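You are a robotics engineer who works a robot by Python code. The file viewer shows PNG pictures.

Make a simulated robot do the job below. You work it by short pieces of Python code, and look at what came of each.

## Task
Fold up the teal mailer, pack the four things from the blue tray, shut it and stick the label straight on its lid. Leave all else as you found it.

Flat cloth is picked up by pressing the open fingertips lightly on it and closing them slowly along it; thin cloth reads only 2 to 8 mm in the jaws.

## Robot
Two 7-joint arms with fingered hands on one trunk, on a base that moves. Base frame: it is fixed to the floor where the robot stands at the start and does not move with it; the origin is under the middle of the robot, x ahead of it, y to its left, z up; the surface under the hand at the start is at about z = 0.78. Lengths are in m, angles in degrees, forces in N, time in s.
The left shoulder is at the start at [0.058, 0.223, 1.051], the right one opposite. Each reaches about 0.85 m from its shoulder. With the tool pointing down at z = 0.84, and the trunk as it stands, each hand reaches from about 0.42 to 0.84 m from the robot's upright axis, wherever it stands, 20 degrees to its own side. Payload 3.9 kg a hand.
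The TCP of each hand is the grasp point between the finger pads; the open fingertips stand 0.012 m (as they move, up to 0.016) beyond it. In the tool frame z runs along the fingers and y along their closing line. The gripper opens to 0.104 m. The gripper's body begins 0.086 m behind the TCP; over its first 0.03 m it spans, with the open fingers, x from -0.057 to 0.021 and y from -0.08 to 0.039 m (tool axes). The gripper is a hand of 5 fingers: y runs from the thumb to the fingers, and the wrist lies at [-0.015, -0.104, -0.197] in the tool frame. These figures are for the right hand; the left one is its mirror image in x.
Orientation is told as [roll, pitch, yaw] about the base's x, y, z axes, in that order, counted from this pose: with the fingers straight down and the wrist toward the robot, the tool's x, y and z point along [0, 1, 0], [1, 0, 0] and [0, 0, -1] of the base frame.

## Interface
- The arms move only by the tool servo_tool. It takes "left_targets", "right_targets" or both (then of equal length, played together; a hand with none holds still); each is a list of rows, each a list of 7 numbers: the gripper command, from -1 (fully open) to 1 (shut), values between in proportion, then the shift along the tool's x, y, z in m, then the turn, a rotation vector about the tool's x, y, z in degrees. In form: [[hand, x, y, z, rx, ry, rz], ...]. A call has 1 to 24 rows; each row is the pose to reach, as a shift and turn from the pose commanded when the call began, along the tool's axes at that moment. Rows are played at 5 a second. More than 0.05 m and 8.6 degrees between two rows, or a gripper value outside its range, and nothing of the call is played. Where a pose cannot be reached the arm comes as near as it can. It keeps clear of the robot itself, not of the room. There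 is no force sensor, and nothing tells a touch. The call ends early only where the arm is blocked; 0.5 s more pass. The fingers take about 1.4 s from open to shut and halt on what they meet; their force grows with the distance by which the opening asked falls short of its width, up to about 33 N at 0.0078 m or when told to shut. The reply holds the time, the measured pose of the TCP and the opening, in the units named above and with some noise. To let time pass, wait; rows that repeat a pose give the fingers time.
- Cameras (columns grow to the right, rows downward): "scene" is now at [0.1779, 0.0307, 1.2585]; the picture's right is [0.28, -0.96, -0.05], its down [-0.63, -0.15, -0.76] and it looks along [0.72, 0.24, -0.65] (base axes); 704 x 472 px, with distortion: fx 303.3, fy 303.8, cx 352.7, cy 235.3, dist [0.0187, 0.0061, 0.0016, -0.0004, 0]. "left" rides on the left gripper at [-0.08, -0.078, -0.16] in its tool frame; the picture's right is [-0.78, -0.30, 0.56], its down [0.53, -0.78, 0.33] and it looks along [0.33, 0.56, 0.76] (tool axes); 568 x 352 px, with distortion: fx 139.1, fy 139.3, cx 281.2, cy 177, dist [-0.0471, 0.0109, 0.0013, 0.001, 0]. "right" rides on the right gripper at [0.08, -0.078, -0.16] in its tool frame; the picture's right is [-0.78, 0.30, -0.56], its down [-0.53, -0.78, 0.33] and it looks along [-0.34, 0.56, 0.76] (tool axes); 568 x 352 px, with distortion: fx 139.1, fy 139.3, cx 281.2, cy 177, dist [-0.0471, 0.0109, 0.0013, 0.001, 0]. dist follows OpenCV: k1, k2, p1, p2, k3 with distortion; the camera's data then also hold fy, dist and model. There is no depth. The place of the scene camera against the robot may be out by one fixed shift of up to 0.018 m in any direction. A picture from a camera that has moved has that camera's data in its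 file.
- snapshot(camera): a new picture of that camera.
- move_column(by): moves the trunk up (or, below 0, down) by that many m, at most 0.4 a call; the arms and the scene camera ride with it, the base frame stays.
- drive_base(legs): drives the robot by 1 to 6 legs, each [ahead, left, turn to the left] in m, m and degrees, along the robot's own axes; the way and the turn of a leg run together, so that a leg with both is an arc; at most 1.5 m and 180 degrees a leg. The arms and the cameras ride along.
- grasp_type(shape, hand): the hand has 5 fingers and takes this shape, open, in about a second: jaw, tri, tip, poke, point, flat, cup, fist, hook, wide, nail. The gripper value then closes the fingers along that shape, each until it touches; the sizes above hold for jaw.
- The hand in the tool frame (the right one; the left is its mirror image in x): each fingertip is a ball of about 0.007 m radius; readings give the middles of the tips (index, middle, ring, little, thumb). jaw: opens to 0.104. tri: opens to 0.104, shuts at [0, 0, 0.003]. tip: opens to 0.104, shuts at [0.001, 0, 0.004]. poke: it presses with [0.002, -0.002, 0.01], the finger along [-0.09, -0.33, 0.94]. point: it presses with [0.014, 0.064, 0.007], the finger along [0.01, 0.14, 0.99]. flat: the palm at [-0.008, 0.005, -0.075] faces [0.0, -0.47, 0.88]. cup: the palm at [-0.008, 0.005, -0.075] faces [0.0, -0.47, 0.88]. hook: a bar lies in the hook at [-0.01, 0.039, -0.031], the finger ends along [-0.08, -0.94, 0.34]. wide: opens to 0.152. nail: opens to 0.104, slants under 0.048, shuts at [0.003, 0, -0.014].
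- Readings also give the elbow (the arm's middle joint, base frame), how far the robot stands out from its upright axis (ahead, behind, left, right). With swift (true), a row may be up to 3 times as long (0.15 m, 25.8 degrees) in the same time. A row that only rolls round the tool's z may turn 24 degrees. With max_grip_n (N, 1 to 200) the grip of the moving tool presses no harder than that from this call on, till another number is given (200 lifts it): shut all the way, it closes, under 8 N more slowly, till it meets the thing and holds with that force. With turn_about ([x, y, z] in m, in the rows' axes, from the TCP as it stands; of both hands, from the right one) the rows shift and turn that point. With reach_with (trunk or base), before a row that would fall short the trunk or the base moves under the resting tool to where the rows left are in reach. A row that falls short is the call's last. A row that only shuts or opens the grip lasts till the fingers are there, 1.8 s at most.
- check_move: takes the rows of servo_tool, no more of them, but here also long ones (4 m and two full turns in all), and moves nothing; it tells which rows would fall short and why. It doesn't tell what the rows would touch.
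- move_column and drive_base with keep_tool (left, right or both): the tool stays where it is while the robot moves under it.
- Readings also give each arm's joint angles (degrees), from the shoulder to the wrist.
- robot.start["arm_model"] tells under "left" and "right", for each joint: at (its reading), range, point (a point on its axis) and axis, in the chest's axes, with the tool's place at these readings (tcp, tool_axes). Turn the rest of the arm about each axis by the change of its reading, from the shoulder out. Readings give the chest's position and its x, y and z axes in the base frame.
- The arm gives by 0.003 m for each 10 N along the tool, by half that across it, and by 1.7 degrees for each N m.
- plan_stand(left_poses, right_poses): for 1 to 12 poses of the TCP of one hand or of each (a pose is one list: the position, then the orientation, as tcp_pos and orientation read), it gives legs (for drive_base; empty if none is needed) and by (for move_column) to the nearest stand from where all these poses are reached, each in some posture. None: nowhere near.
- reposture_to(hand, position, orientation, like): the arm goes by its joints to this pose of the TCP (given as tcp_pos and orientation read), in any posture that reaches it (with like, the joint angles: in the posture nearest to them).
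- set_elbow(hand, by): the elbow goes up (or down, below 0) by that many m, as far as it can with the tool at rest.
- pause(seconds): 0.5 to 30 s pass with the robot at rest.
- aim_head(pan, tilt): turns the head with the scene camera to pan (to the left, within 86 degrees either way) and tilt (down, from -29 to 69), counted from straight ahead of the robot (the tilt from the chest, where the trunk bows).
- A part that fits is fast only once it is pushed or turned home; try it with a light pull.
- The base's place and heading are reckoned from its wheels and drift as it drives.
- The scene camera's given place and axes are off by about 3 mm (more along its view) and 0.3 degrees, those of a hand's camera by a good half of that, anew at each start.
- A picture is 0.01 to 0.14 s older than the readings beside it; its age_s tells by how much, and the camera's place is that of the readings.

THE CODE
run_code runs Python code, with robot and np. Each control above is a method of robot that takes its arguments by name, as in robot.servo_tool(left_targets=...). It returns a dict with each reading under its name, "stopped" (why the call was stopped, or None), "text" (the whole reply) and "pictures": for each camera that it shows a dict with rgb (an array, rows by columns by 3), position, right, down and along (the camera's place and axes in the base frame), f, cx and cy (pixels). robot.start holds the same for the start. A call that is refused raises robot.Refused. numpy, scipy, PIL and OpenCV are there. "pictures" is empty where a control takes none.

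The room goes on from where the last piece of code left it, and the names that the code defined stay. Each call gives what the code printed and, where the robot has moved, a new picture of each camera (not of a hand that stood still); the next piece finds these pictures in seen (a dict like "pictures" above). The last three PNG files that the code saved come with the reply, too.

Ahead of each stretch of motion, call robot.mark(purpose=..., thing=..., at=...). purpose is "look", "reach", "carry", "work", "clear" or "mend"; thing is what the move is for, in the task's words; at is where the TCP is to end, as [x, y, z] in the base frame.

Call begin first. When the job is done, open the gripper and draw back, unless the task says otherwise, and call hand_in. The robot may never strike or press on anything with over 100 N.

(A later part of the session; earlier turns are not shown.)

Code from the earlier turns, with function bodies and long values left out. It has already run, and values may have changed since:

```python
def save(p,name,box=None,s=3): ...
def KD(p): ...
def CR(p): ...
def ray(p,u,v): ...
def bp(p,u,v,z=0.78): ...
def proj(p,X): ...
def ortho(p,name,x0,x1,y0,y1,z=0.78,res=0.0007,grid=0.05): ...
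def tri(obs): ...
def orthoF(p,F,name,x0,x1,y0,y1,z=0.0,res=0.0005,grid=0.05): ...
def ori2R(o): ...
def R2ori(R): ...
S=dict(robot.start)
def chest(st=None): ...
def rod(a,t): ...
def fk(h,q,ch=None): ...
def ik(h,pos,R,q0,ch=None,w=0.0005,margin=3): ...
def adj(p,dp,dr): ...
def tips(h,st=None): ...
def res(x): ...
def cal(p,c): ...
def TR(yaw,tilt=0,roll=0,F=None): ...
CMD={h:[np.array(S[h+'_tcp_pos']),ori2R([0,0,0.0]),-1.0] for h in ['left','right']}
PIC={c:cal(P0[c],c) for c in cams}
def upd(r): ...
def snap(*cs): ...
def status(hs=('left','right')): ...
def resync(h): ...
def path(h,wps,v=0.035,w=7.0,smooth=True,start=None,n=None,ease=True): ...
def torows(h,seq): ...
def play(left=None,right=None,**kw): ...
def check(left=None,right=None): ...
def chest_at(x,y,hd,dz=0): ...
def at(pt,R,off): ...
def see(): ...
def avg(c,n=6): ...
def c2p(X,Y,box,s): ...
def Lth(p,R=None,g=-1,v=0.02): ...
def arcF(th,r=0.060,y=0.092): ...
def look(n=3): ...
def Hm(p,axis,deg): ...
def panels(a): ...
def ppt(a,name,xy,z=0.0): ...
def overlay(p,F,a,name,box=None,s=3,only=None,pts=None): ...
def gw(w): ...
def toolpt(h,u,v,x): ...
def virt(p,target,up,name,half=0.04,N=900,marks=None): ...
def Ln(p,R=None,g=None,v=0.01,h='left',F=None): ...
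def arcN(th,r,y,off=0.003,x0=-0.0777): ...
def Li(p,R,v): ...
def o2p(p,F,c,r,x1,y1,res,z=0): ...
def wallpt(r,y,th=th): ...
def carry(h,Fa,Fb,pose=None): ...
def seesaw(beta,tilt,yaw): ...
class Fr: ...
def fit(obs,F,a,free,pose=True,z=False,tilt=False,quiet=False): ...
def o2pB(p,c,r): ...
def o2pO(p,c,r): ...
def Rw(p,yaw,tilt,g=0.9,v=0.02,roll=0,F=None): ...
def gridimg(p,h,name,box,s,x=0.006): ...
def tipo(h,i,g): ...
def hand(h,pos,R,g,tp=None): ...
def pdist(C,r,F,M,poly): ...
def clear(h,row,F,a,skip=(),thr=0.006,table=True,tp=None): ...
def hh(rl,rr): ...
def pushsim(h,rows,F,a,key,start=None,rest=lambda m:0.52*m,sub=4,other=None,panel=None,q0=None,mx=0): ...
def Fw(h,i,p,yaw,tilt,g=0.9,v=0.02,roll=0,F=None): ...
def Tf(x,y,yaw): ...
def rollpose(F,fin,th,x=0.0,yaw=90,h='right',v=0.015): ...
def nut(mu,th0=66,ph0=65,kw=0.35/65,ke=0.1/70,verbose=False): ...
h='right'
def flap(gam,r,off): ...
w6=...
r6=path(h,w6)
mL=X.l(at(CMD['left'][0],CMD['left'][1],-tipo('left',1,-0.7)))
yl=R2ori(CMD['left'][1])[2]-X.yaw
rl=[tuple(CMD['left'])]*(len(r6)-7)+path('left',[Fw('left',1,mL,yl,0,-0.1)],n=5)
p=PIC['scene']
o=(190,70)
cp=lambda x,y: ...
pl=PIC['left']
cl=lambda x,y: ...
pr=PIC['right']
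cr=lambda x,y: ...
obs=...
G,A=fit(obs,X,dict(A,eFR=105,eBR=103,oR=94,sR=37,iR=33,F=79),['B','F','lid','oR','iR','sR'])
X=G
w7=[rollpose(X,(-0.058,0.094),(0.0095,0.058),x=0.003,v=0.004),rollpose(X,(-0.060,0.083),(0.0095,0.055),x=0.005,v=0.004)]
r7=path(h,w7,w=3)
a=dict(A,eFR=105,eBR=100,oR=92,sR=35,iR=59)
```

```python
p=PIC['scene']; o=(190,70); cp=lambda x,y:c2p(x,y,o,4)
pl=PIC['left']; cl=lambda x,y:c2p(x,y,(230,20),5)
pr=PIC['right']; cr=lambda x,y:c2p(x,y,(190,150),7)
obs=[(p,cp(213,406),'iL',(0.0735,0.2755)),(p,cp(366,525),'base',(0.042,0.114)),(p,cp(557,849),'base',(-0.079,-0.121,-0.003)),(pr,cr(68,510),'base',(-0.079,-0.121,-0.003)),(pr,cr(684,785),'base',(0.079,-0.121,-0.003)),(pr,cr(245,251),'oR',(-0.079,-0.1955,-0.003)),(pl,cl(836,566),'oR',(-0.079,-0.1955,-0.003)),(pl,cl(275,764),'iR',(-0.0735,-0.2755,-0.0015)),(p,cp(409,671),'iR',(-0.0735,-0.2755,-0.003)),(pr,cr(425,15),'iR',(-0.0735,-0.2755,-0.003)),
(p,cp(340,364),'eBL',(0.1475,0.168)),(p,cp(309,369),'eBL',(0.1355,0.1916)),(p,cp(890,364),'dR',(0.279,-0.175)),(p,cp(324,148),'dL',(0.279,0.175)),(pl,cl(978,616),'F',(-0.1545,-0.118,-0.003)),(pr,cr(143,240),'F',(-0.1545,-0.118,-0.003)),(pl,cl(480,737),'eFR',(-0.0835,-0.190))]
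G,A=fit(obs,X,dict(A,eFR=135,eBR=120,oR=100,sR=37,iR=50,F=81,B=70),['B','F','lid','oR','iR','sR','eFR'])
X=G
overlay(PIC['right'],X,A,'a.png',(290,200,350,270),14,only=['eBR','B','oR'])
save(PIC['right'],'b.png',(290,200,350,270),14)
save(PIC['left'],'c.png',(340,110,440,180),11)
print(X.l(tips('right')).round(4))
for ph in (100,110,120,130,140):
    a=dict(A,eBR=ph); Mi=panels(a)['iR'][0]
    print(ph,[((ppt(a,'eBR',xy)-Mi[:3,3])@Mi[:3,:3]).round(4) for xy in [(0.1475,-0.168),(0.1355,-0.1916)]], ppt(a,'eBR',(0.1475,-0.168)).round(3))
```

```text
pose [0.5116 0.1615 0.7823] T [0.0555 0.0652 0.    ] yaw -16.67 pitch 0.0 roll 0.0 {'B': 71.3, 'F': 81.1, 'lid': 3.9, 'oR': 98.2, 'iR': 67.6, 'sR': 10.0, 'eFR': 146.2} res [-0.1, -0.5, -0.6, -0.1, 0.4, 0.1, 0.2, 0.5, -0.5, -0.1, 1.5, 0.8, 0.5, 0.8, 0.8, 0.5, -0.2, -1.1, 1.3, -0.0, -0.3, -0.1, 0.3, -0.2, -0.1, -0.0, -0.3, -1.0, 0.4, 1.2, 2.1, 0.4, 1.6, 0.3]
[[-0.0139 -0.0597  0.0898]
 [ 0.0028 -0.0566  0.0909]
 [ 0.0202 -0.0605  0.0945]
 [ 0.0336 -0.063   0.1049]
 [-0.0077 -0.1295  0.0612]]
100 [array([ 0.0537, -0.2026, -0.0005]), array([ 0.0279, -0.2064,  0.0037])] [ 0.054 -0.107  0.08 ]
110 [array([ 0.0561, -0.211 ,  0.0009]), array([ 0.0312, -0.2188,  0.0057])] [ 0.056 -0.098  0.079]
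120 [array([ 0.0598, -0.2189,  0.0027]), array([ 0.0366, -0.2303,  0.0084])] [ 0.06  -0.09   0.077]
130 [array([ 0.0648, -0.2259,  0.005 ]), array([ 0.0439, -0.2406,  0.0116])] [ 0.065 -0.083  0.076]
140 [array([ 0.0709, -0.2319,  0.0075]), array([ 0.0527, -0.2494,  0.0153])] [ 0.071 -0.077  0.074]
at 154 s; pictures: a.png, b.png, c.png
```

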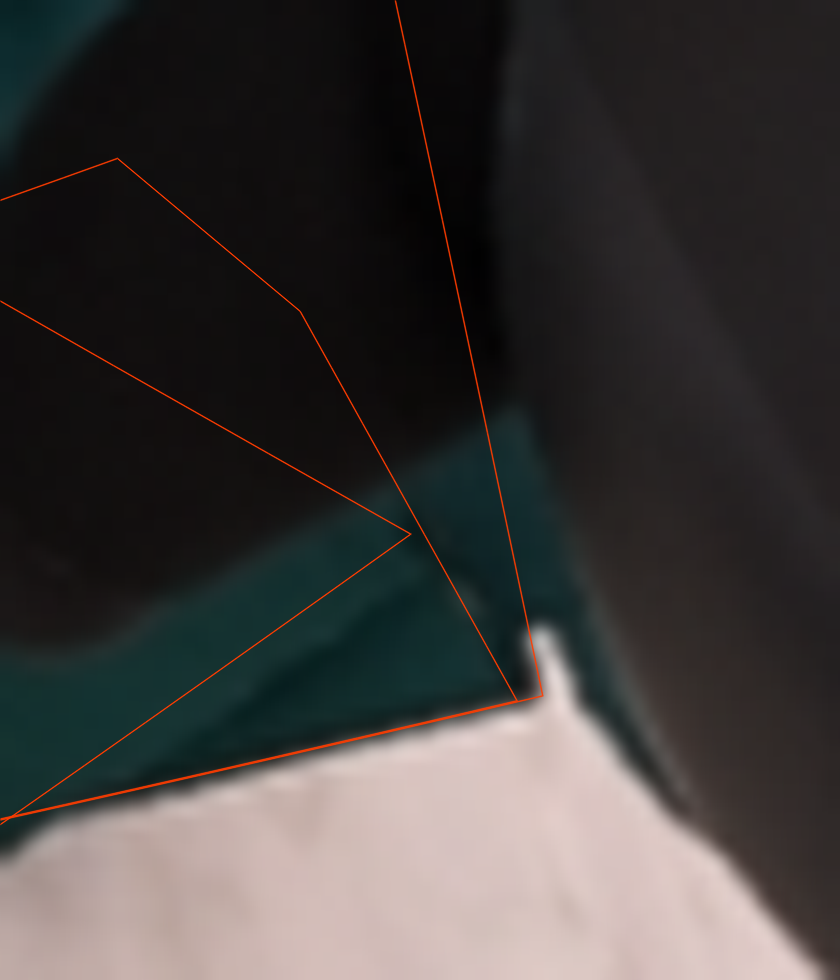

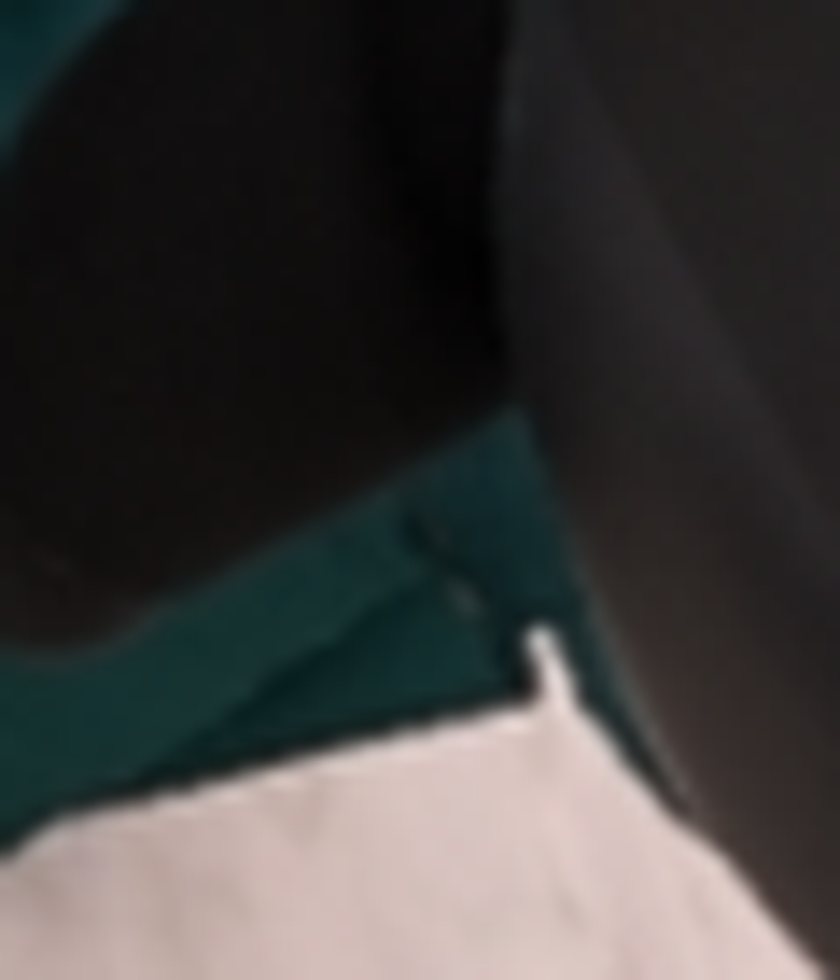

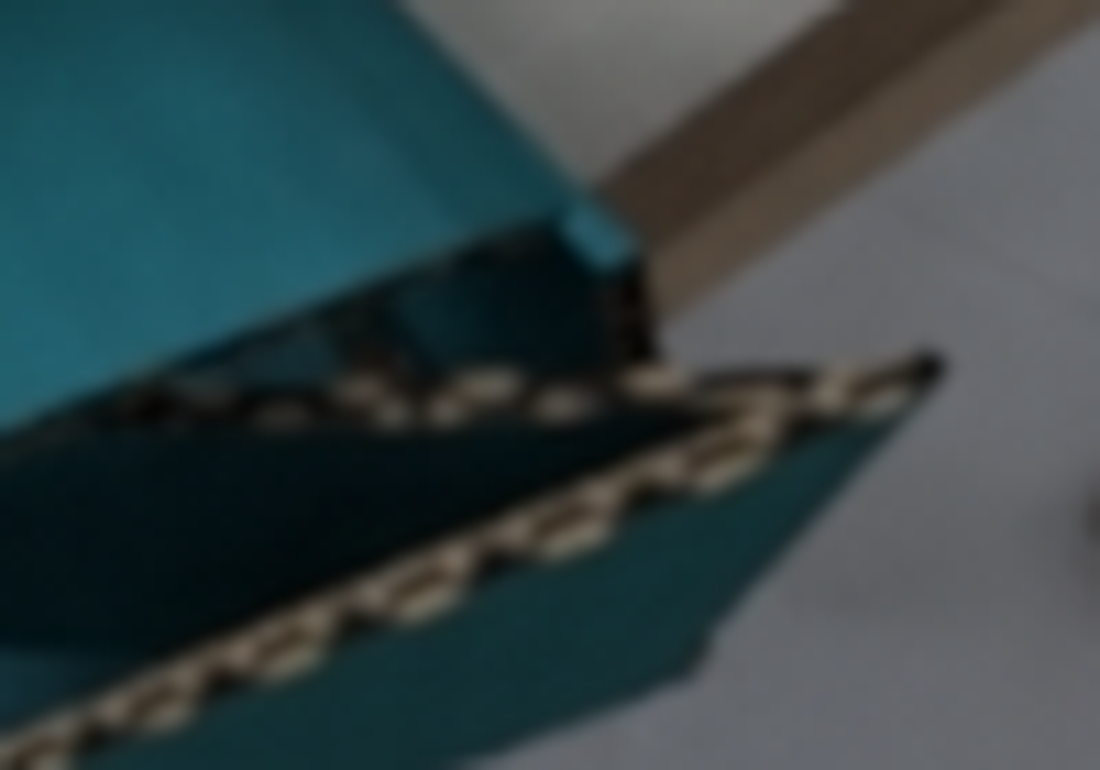

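```python
w7=[rollpose(X,(-0.046,0.082),(0.0095,0.055),x=0.005,v=0.003)]
r7=path(h,w7,w=3,n=6); print(len(r7),[round(w[2],2) for w in w7])
robot.mark(purpose='work',thing='teal mailer: right inner wall',at=w7[-1][0].tolist())
play(right=r7); status(); look(); print(S['right_fingertips'],X.l(tips('right')).round(3))
a=dict(A,eFR=105,eBR=100,oR=90,sR=85,iR=8)
overlay(PIC['scene'],X,a,'a.png',(190,70,490,340),4,only=['B','lid','dL','dR','tuck','eBL','iL','base'])
save(PIC['right'],'b.png',(190,150,350,280),7)
overlay(PIC['left'],X,a,'c.png',(230,20,470,220),5,only=['iR','F','B'])
```

```text
6 [0.11]
left B [-0.1119  0.1457  0.0132] ori [-0.1, -1.9, -9.0] err [ 2.  -0.3  8.9] 1.9 deg w 0.0517 jaw q [41.6, 42.9, -54.8, 107.0, 36.6, -61.0, 30.3]
right B [-0.1254  0.0187  0.0804] ori [0.0, -26.4, 73.0] err [0.9 2.8 6. ] 0.6 deg w 0.0472 jaw q [35.8, 27.1, -46.8, 106.0, 51.1, -44.1, -8.0]
t 155.4 stopped None chest [0.0095, -0.0871, 1.1601]
[[0.0066, 0.031, 0.004], [-0.0108, 0.0336, 0.0033], [-0.0269, 0.0304, 0.0], [-0.0425, 0.0334, -0.0115], [0.0002, -0.029, 0.003]] [[-0.012 -0.071  0.088]
 [ 0.005 -0.069  0.09 ]
 [ 0.021 -0.073  0.092]
 [ 0.037 -0.076  0.103]
 [-0.006 -0.125  0.063]]
at 155 s; pictures: scene, right, a.png, b.png, c.png
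```

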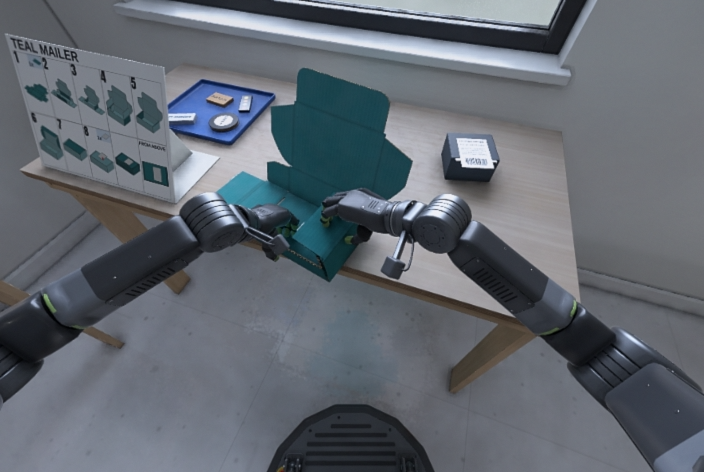

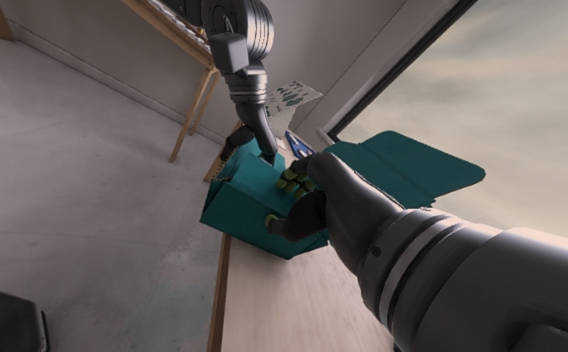

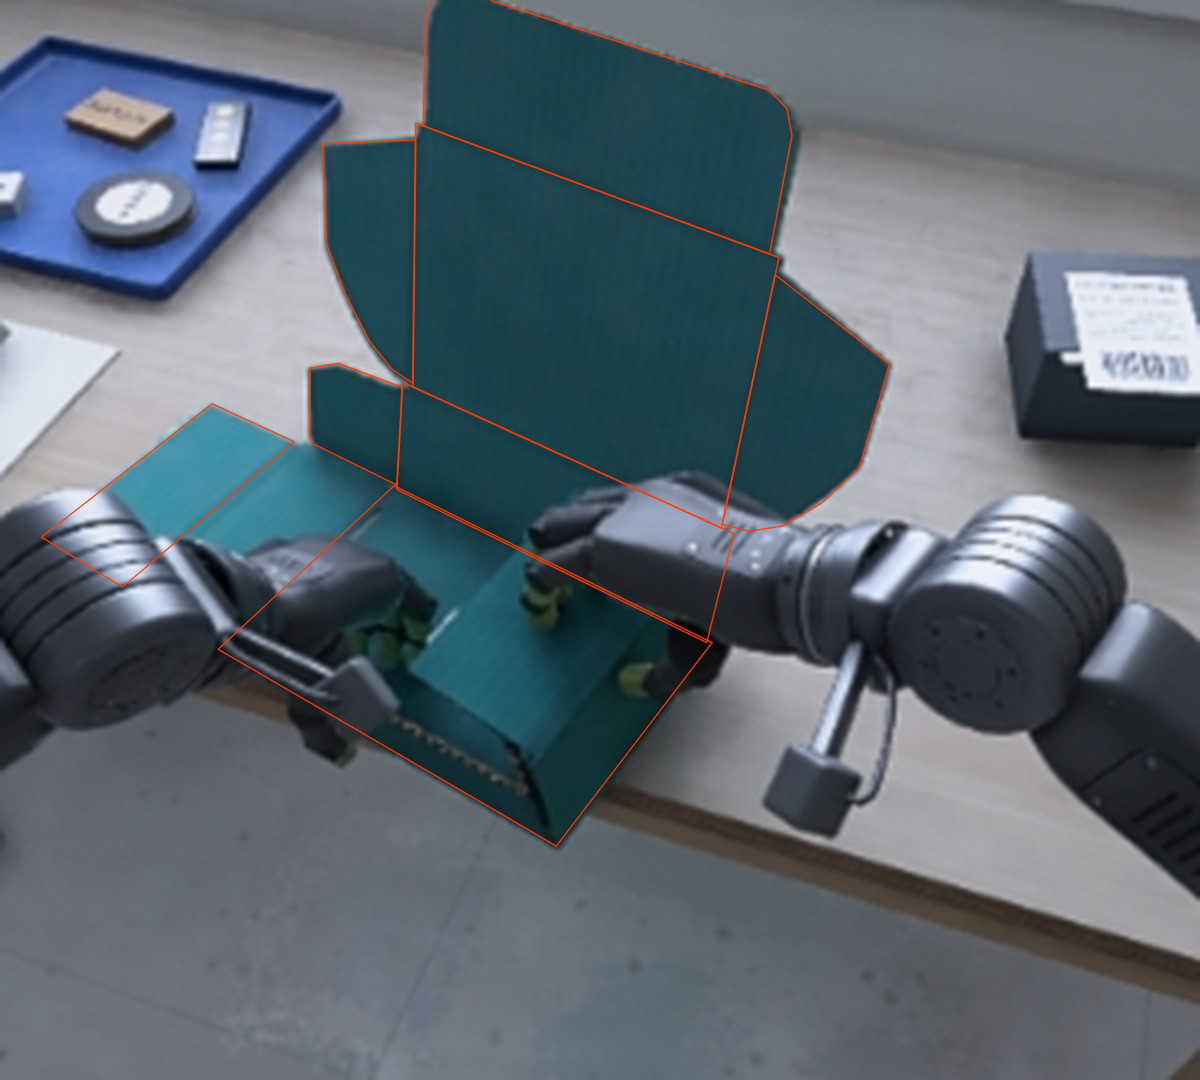

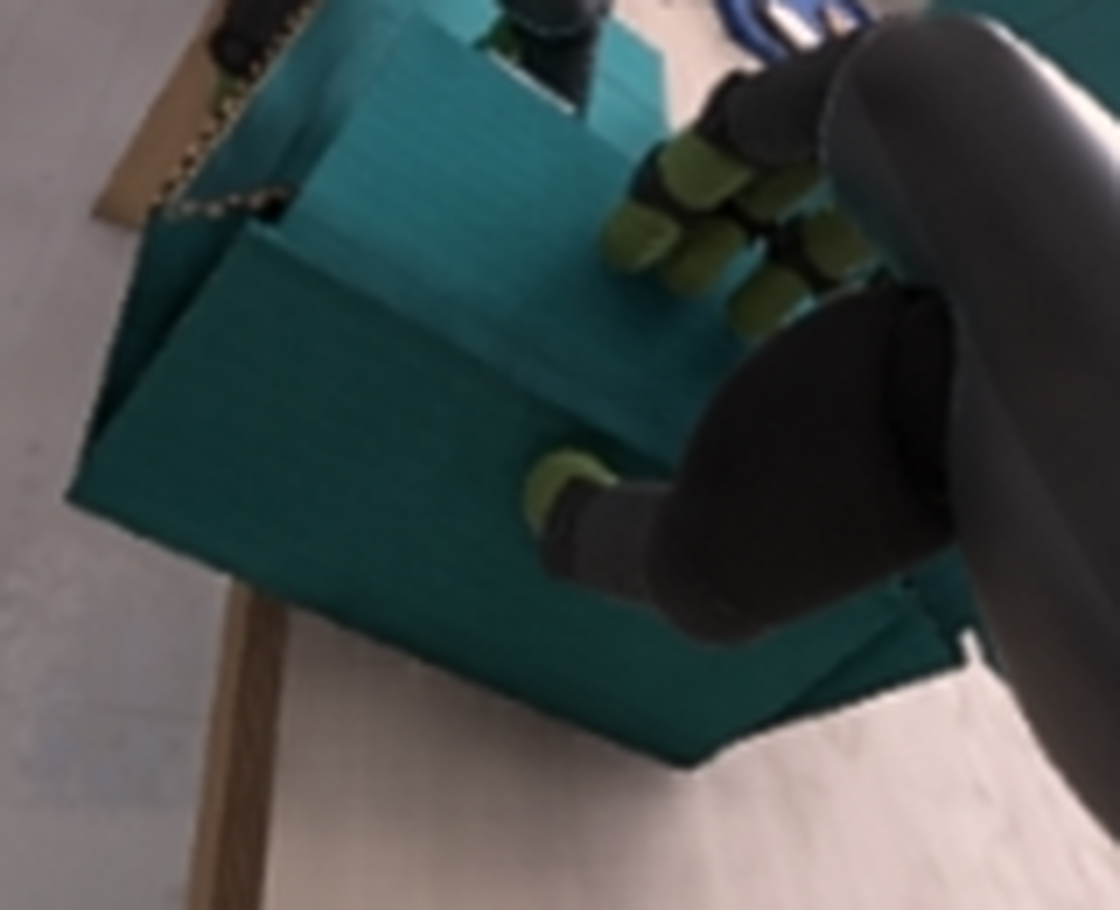

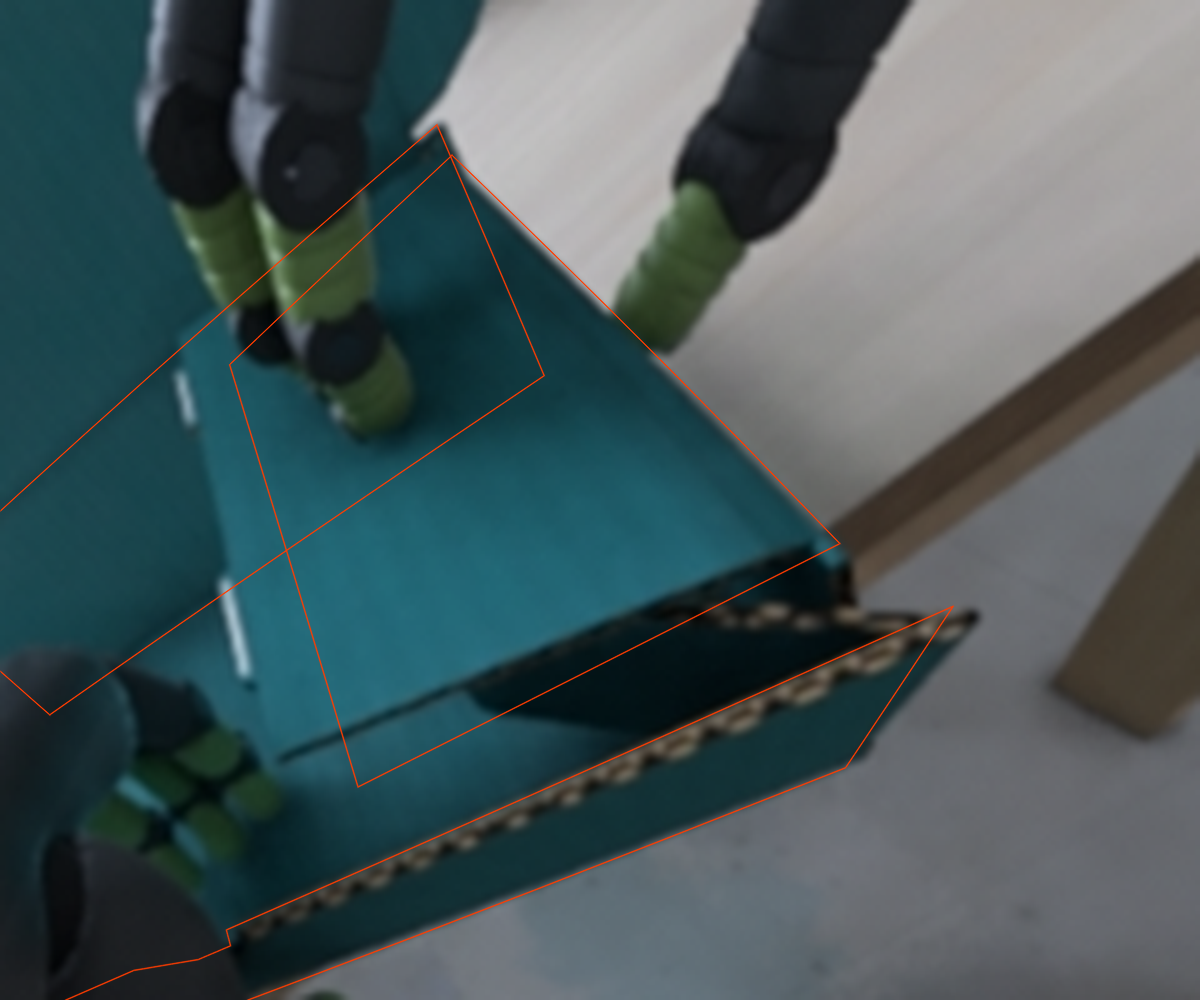

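```python
h='left'; Rnow=[np.array(S['right_tcp_pos']),ori2R(S['right_orientation']),CMD['right'][2]]
A['eFR']=135; A['eBR']=118
wa=[Fw(h,0,(-0.028,0.022,0.03),7,2,-0.25,v=0.015),Fw(h,0,(-0.022,0.05,0.10),6,6,-0.2,v=0.03),Fw(h,0,(0.03,0.135,0.105),5,14,0.1,v=0.04),Fw(h,0,(0.085,0.178,0.088),4,20,0.15,v=0.035),Fw(h,0,(0.118,0.180,0.078),4,22,0.15,v=0.02),Fw(h,0,(0.116,0.178,0.042),4,22,0.15,v=0.018)]
ra=path(h,wa)
q=S['left_joint angles']
for r in ra:
    q,e,ea,_=ik(h,r[0],r[1],q); print(X.l(r[0]).round(3),clear(h,r,X,dict(A,F=74),thr=0.008),hh(r,Rnow),'%.0f'%(e*1000),q.round())
wb=[Fw(h,0,(0.085,0.177,0.04),4,22,0.15,v=0.014),Fw(h,0,(0.052,0.168,0.042),2,22,0.15,v=0.014),Fw(h,0,(0.032,0.14,0.045),0,22,0.15,v=0.014),Fw(h,0,(0.034,0.11,0.046),0,22,0.15,v=0.014),Fw(h,0,(0.052,0.083,0.046),0,22,0.15,v=0.012)]
rb=path(h,wb,start=ra[-1])
for th in (82,71): pushsim(h,rb,X,dict(A,B=th,F=74),'eBL',start=ra[-1],other=Rnow,q0=q)
check(left=ra+rb)
```

```text
[-0.066  0.016  0.009] ['base:mid1.00 -1', 'F:th0.33 -10', 'table:mid1.00 2'] idx0.00-idx0.94 66 0 [ 42.  43. -55. 106.  38. -62.  29.]
[-0.067  0.02   0.023] ['F:th0.44 -3'] idx0.00-idx0.83 70 0 [ 43.  44. -54. 107.  40. -62.  29.]
[-0.067  0.026  0.04 ] ['F:th0.67 -1'] idx0.17-idx0.83 77 0 [ 44.  45. -53. 108.  41. -62.  28.]
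[-0.064  0.037  0.065] ['F:th0.89 -5'] idx0.44-idx0.83 89 0 [ 46.  47. -52. 109.  44. -62.  26.]
[-0.062  0.048  0.091] ['F:th1.00 6'] idx0.72-idx0.83 102 0 [ 48.  48. -50. 110.  47. -63.  25.]
[-0.047  0.072  0.1  ] [] idx0.78-mid0.83 127 0 [ 49.  48. -49. 105.  50. -59.  20.]
[-0.025  0.103  0.1  ] [] cam-idx0.00 149 0 [ 50.  47. -49.  98.  53. -54.  14.]
[-0.004  0.134  0.101] [] cam-idx0.28 161 0 [ 52.  45. -48.  90.  57. -49.   6.]
[0.02  0.155 0.094] [] cam-idx0.50 163 0 [ 53.  42. -48.  81.  61. -44.  -1.]
[0.045 0.174 0.085] [] cam-idx0.56 166 0 [ 55.  38. -47.  72.  66. -40. -11.]
[0.066 0.183 0.078] [] cam-idx0.56 165 0 [ 56.  34. -47.  64.  69. -37. -18.]
[0.084 0.184 0.072] ['dL:idx0.56 5'] cam-idx0.56 160 0 [ 57.  31. -47.  59.  71. -35. -22.]
[0.089 0.183 0.059] ['dL:idx0.44 5'] cam-idx0.72 154 0 [ 57.  29. -47.  56.  73. -34. -25.]
[0.088 0.182 0.042] ['eBL:idx0.89 7'] cam-idx0.83 148 0 [ 56.  28. -46.  54.  74. -32. -28.]
[0.087 0.182 0.034] ['eBL:idx0.72 5'] cam-idx0.83 145 0 [ 55.  28. -46.  53.  75. -31. -29.]
Traceback (most recent call last):
  File "code81", line 10, in <module>
    for th in (82,71): pushsim(h,rb,X,dict(A,B=th,F=74),'eBL',start=ra[-1],other=Rnow,q0=q)
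                       ~~~~~~~^^^^^^^^^^^^^^^^^^^^^^^^^^^^^^^^^^^^^^^^^^^^^^^^^^^^^^^^^^^^^
  File "code58", line 46, in pushsim
    a=dict(a); prev=start or CMD[h]; mx=max(mx,a.get(key,0)); panel=panel or [key]; q=q0 or S[h+'_joint angles']
                                                                                      ^^^^^^^^^^^^^^^^^^^^^^^^^^
ValueError: The truth value of an array with more than one element is ambiguous. Use a.any() or a.all()
at 155 s; pictures: none, as the robot has not moved
```

```python
wa=[Fw(h,0,(-0.028,0.020,0.028),7,2,-0.55,v=0.012),Fw(h,0,(-0.028,0.045,0.105),6,4,-0.55,v=0.03),Fw(h,0,(0.025,0.135,0.105),5,14,-0.1,v=0.04),Fw(h,0,(0.08,0.181,0.086),4,22,0.15,v=0.035),Fw(h,0,(0.117,0.183,0.075),4,25,0.15,v=0.02),Fw(h,0,(0.117,0.179,0.042),4,25,0.15,v=0.018)]
ra=path(h,wa)
q=S['left_joint angles']
for r in ra:
    q,e,ea,_=ik(h,r[0],r[1],q); print(X.l(r[0]).round(3),clear(h,r,X,dict(A,F=72),thr=0.008),hh(r,Rnow),'%.0f'%(e*1000),q.round())
wb=[Fw(h,0,(0.085,0.178,0.04),4,24,0.15,v=0.014),Fw(h,0,(0.052,0.168,0.042),2,22,0.15,v=0.014),Fw(h,0,(0.032,0.14,0.045),0,22,0.15,v=0.014),Fw(h,0,(0.034,0.11,0.046),0,22,0.15,v=0.014),Fw(h,0,(0.052,0.083,0.046),0,22,0.15,v=0.012)]
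rb=path(h,wb,start=ra[-1])
for th in (84,71): pushsim(h,rb,X,dict(A,B=th,F=72),'eBL',start=ra[-1],other=Rnow,q0=list(q))
check(left=ra+rb)
```

```text
[-0.067  0.015  0.008] ['base:mid1.00 -3', 'F:th0.33 -10', 'table:mid1.00 -0'] idx0.00-idx1.00 65 0 [ 42.  43. -55. 106.  38. -62.  29.]
[-0.071  0.017  0.018] ['base:mid1.00 8', 'F:th0.39 -1'] idx0.00-idx0.83 69 0 [ 42.  44. -54. 108.  39. -62.  29.]
[-0.075  0.02   0.028] ['F:th0.50 8'] idx0.11-idx0.83 73 0 [ 42.  46. -54. 109.  40. -62.  29.]
[-0.076  0.028  0.053] [] idx0.33-idx0.83 81 0 [ 44.  47. -52. 111.  43. -63.  28.]
[-0.076  0.037  0.079] [] idx0.61-idx0.83 92 0 [ 46.  49. -51. 112.  46. -64.  27.]
[-0.075  0.047  0.105] [] idx0.83-idx0.83 104 0 [ 49.  50. -49. 112.  50. -65.  25.]
[-0.053  0.078  0.103] [] idx0.83-mid0.83 134 0 [ 49.  50. -49. 106.  52. -59.  19.]
[-0.031  0.109  0.101] [] cam-idx0.00 157 0 [ 50.  48. -48.  98.  55. -53.  13.]
[-0.009  0.139  0.099] [] cam-idx0.33 167 0 [ 51.  46. -47.  90.  58. -48.   5.]
[0.016 0.158 0.091] [] cam-idx0.50 166 0 [ 52.  43. -47.  82.  62. -42.  -2.]
[0.041 0.177 0.082] [] cam-idx0.56 169 0 [ 53.  39. -47.  72.  67. -37. -12.]
[0.062 0.186 0.075] [] cam-idx0.56 167 0 [ 54.  35. -46.  65.  71. -34. -20.]
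[0.08  0.187 0.069] [] cam-idx0.67 161 0 [ 55.  32. -46.  60.  74. -32. -25.]
[0.089 0.186 0.057] [] cam-idx0.78 154 0 [ 55.  29. -45.  56.  76. -30. -29.]
[0.089 0.184 0.041] ['eBL:idx0.89 8'] cam-idx0.83 147 0 [ 54.  28. -45.  54.  78. -29. -32.]
[0.089 0.183 0.033] ['eBL:idx0.72 5'] cam-idx0.83 144 0 [ 53.  28. -45.  53.  79. -29. -34.]
0 [0.082 0.183 0.033] eBL 0 idx0.67 d9 at(0.153,0.176,-0.019) ['dL:idx0.11 3'] cam-idx0.83 146 ik0 [ 53  29 -45  55  78 -29 -32]
1 [0.069 0.182 0.032] eBL 3 idx0.67 d0 at(0.151,0.175,-0.009) [] cam-idx0.83 148 ik0 [ 51  31 -45  59  76 -29 -29]
2 [0.056 0.182 0.031] eBL 17 idx0.67 d1 at(0.149,0.175,-0.011) [] cam-idx0.83 152 ik0 [ 50  34 -45  63  75 -29 -27]
3 [0.043 0.178 0.033] eBL 30 idx0.67 d1 at(0.148,0.174,-0.011) [] cam-idx0.83 155 ik0 [ 48  36 -45  66  74 -30 -25]
4 [0.031 0.175 0.034] eBL 41 idx0.67 d0 at(0.148,0.176,-0.011) [] cam-idx0.83 160 ik0 [ 47  38 -45  69  74 -31 -24]
5 [0.02  0.169 0.035] eBL 52 idx0.67 d0 at(0.148,0.177,-0.010) [] cam-idx0.83 162 ik0 [ 46  40 -45  72  73 -32 -22]
6 [0.013 0.158 0.036] eBL 65 idx0.67 d0 at(0.148,0.176,-0.011) [] cam-idx0.78 160 ik0 [ 45  41 -45  76  72 -32 -20]
7 [0.005 0.148 0.037] eBL 77 idx0.72 d0 at(0.144,0.176,-0.011) [] cam-idx0.78 158 ik0 [ 43  43 -45  79  71 -32 -18]
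8 [0.004 0.136 0.038] eBL 90 idx0.72 d1 at(0.145,0.174,-0.012) [] cam-idx0.67 150 ik0 [ 42  43 -45  82  67 -32 -14]
9 [0.005 0.123 0.038] eBL 103 idx0.72 d0 at(0.145,0.172,-0.012) [] cam-idx0.61 140 ik0 [ 41  42 -45  84  63 -32 -10]
10 [0.009 0.112 0.038] eBL 116 idx0.83 d0 at(0.137,0.166,-0.011) [] cam-idx0.56 130 ik0 [ 41  41 -44  86  60 -33  -7]
11 [0.015 0.102 0.038] eBL 130 idx0.83 d1 at(0.138,0.163,-0.012) [] cam-idx0.56 119 ik0 [ 41  40 -44  86  57 -34  -5]
12 [0.021 0.093 0.038] eBL 143 idx0.83 d1 at(0.138,0.164,-0.011) [] cam-idx0.56 109 ik0 [ 41  39 -44  86  54 -34  -3]
13 [0.024 0.089 0.038] eBL 149 idx0.83 d1 at(0.139,0.164,-0.012) [] cam-idx0.56 104 ik0 [ 41  38 -44  86  53 -35  -2]
0 [0.082 0.183 0.033] eBL 3 idx0.72 d0 at(0.151,0.176,-0.008) [] cam-idx0.83 146 ik0 [ 53  29 -45  55  78 -29 -32]
1 [0.069 0.182 0.032] eBL 19 idx0.67 d1 at(0.150,0.176,-0.010) [] cam-idx0.83 148 ik0 [ 51  31 -45  59  76 -29 -29]
2 [0.056 0.182 0.031] eBL 31 idx0.61 d0 at(0.149,0.180,-0.009) [] cam-idx0.83 152 ik0 [ 50  34 -45  63  75 -29 -27]
3 [0.043 0.178 0.033] eBL 43 idx0.61 d0 at(0.146,0.182,-0.010) [] cam-idx0.83 155 ik0 [ 48  36 -45  66  74 -30 -25]
4 [0.031 0.175 0.034] eBL 52 idx0.61 d0 at(0.143,0.187,-0.011) [] cam-idx0.83 160 ik0 [ 47  38 -45  69  74 -31 -24]
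5 [0.02  0.169 0.035] eBL 61 idx0.61 d0 at(0.140,0.190,-0.011) [] cam-idx0.83 162 ik0 [ 46  40 -45  72  73 -32 -22]
6 [0.013 0.158 0.036] eBL 72 idx0.61 d1 at(0.139,0.191,-0.012) [] cam-idx0.78 160 ik0 [ 45  41 -45  76  72 -32 -20]
7 [0.005 0.148 0.037] eBL 81 idx0.61 d1 at(0.138,0.194,-0.012) [] cam-idx0.78 158 ik0 [ 43  43 -45  79  71 -32 -18]
8 [0.004 0.136 0.038] eBL 91 idx0.61 d1 at(0.138,0.192,-0.012) [] cam-idx0.67 150 ik0 [ 42  43 -45  82  67 -32 -14]
9 [0.005 0.123 0.038] eBL 101 idx0.78 d1 at(0.127,0.182,-0.012) [] cam-idx0.61 140 ik0 [ 41  42 -45  84  63 -32 -10]
10 [0.009 0.112 0.038] eBL 111 idx0.83 d0 at(0.125,0.178,-0.011) [] cam-idx0.56 130 ik0 [ 41  41 -44  86  60 -33  -7]
11 [0.015 0.102 0.038] eBL 123 idx1.00 d1 at(0.112,0.170,-0.011) [] cam-idx0.56 119 ik0 [ 41  40 -44  86  57 -34  -5]
12 [0.021 0.093 0.038] eBL 134 idx1.00 d0 at(0.114,0.169,-0.010) [] cam-idx0.56 109 ik0 [ 41  39 -44  86  54 -34  -3]
13 [0.024 0.089 0.038] eBL 140 idx1.00 d1 at(0.115,0.169,-0.011) [] cam-idx0.56 104 ik0 [ 41  38 -44  86  53 -35  -2]
every row is in reach
left fingertips at the last pose, as now bent (base frame): [[0.59, 0.224, 0.829], [0.59, 0.242, 0.828], [0.589, 0.26, 0.829], [0.591, 0.274, 0.841], [0.529, 0.248, 0.805]]
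at 155 s; pictures: scene
```

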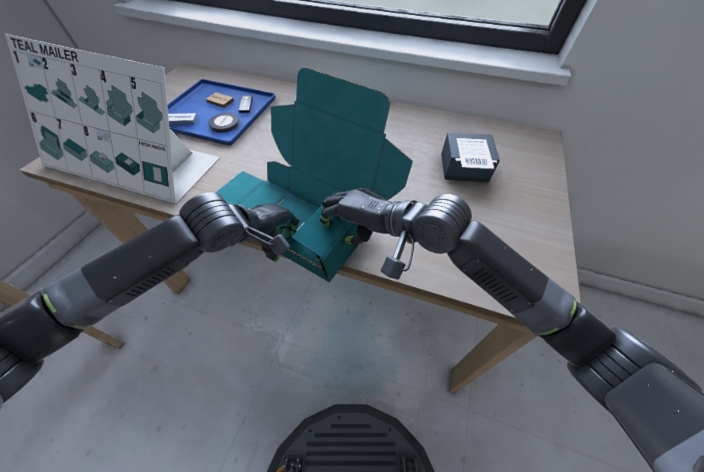

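```python
robot.mark(purpose='reach',thing='teal mailer: left back ear',at=wa[-1][0].tolist())
play(left=path(h,wa[:4])); status(); look(); print(X.l(tips('right')).round(3))
a=dict(A,F=72)
overlay(PIC['scene'],X,a,'a.png',(190,70,490,340),4,only=['B','lid','dL','dR','tuck','eBL','iL','base','F','iR'])
save(PIC['right'],'b.png',(190,150,350,280),7)
overlay(PIC['left'],X,a,'c.png',(150,0,568,352),3)
```

```text
left B [0.0752 0.2292 0.0809] ori [0.0, -21.9, -12.6] err [-1.2  0.1  0.2] 0.1 deg w 0.0439 jaw q [53.6, 37.9, -47.2, 70.1, 69.2, -35.3, -15.0]
right B [-0.1245  0.0198  0.0809] ori [0.0, -26.8, 73.2] err [1.4 4.1 6.5] 0.9 deg w 0.0463 jaw q [35.7, 27.1, -46.8, 106.2, 51.0, -43.8, -8.1]
t 159.2 stopped None chest [0.0109, -0.084, 1.1585]
[[-0.012 -0.07   0.088]
 [ 0.006 -0.07   0.089]
 [ 0.021 -0.072  0.092]
 [ 0.037 -0.075  0.104]
 [-0.007 -0.125  0.062]]
at 159 s; pictures: scene, left, a.png, b.png, c.png
```

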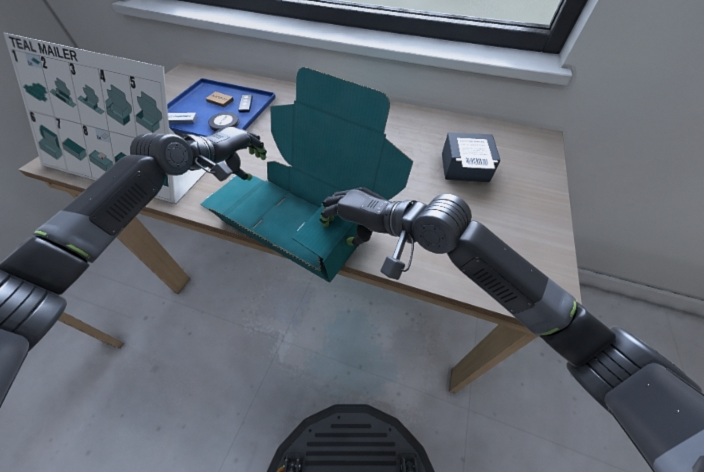

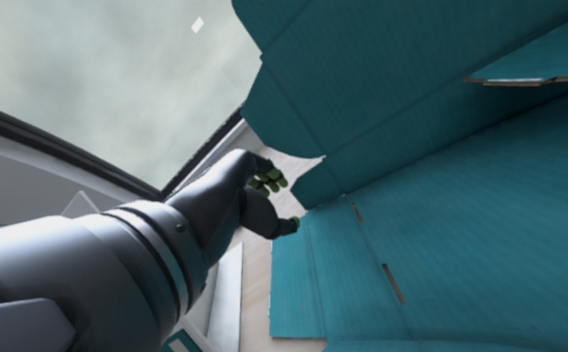

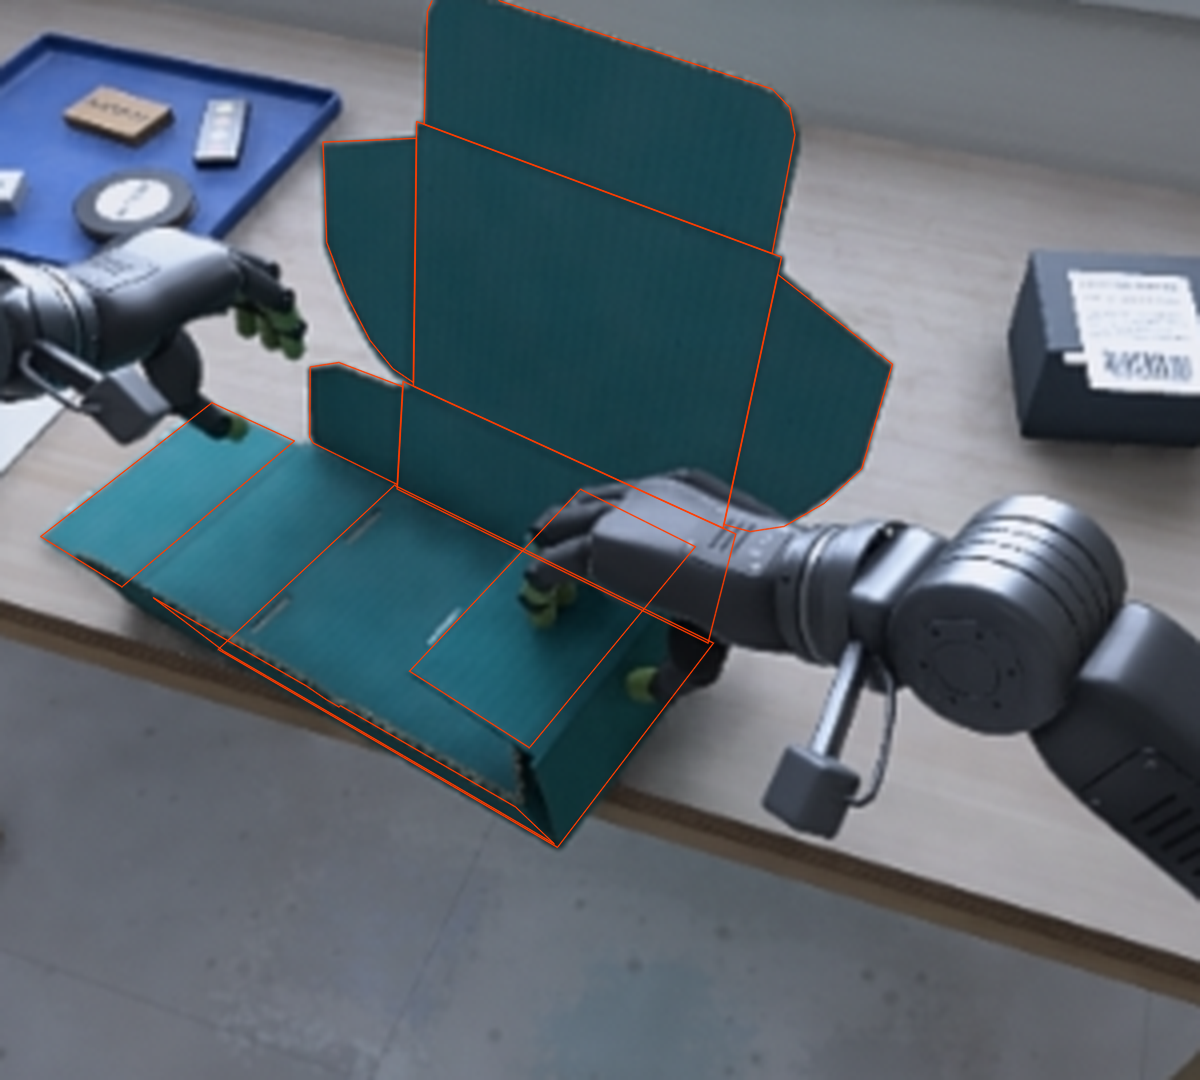

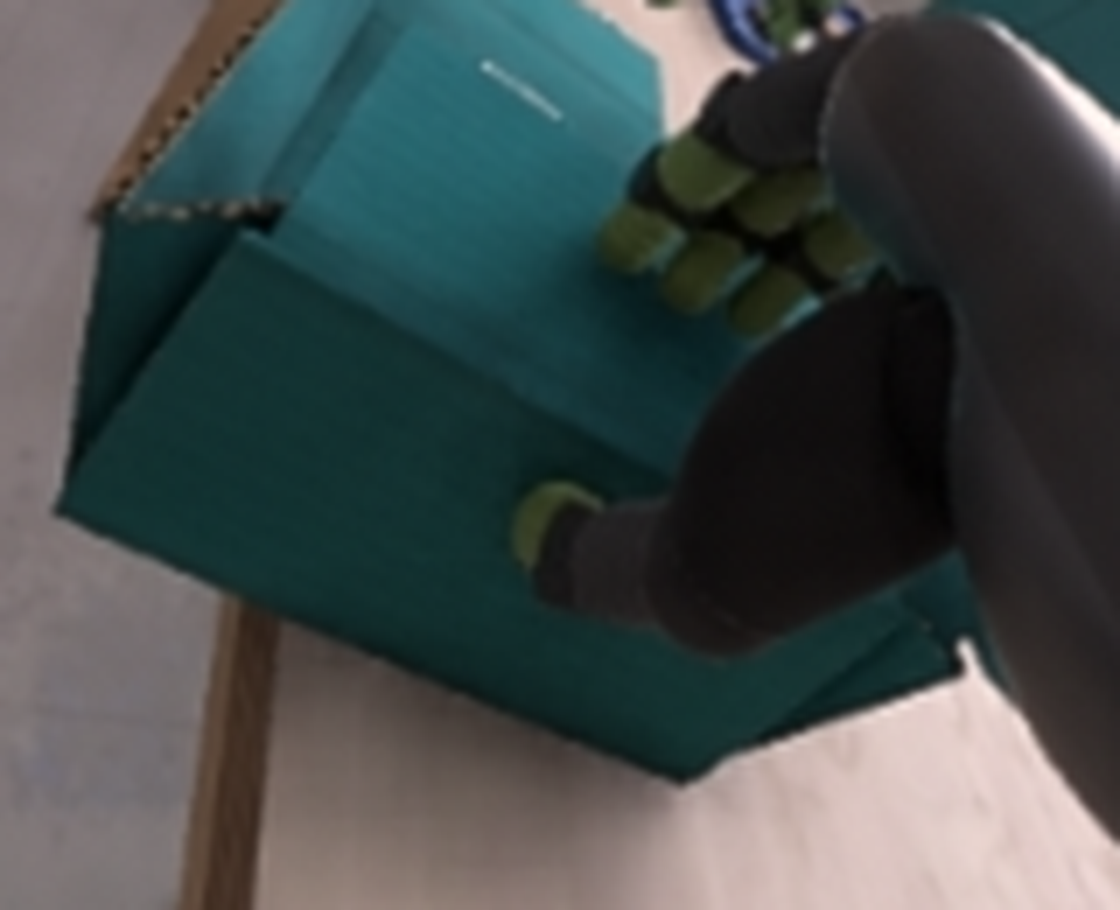

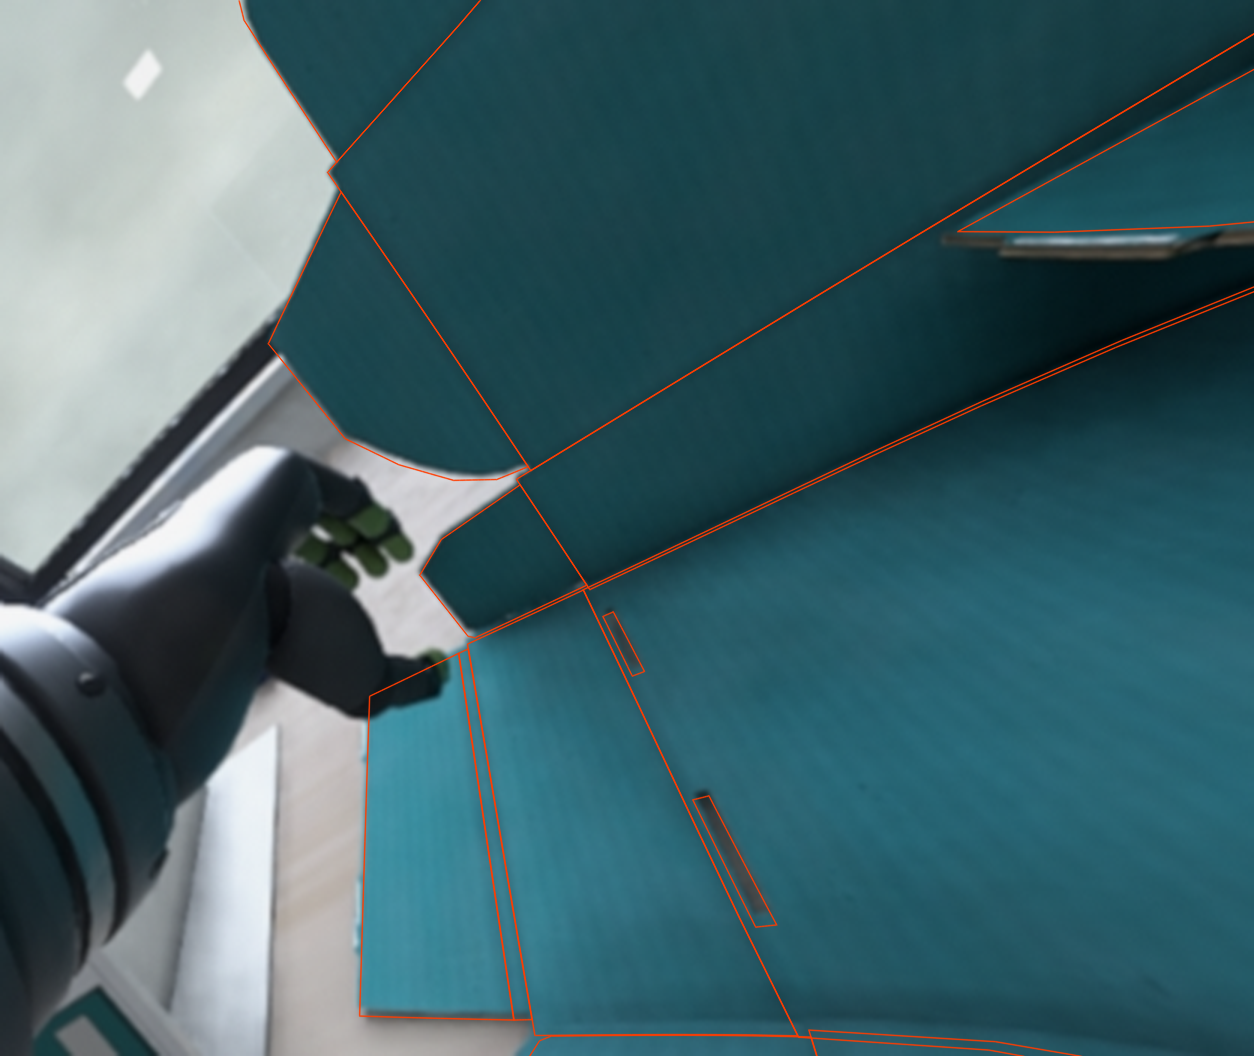

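```python
robot.mark(purpose='work',thing='teal mailer: left back ear',at=wb[1][0].tolist())
play(left=path(h,wa[4:]+wb[:2])); status(); look(); print(X.l(tips('right')).round(3),X.l(tips('left')).round(3))
a=dict(A,F=73,B=84,eBL=48)
overlay(PIC['scene'],X,a,'a.png',(190,70,490,340),4,only=['B','lid','dL','dR','tuck','eBL','iL','base','F','iR'])
save(PIC['right'],'b.png',(190,150,350,280),7)
overlay(PIC['left'],X,a,'c.png',(150,0,568,352),3)
```

```text
left B [0.0461 0.234  0.0361] ori [-0.2, -22.1, -14.6] err [-0.4  0.3 -0.6] 0.2 deg w 0.045 jaw q [47.0, 40.5, -46.9, 72.9, 73.6, -30.8, -20.6]
right B [-0.1243  0.0193  0.0804] ori [-0.2, -26.6, 73.1] err [1.8 3.7 6. ] 0.8 deg w 0.0465 jaw q [35.7, 27.1, -46.8, 106.2, 51.0, -43.8, -8.1]
t 161.7 stopped None chest [0.0111, -0.084, 1.1585]
[[-0.011 -0.07   0.088]
 [ 0.006 -0.071  0.089]
 [ 0.022 -0.072  0.092]
 [ 0.037 -0.075  0.103]
 [-0.006 -0.125  0.061]] [[ 0.051  0.168  0.041]
 [ 0.052  0.184  0.042]
 [ 0.049  0.202  0.044]
 [ 0.047  0.216  0.057]
 [-0.003  0.172  0.02 ]]
at 162 s; pictures: scene, left, a.png, b.png, c.png
```

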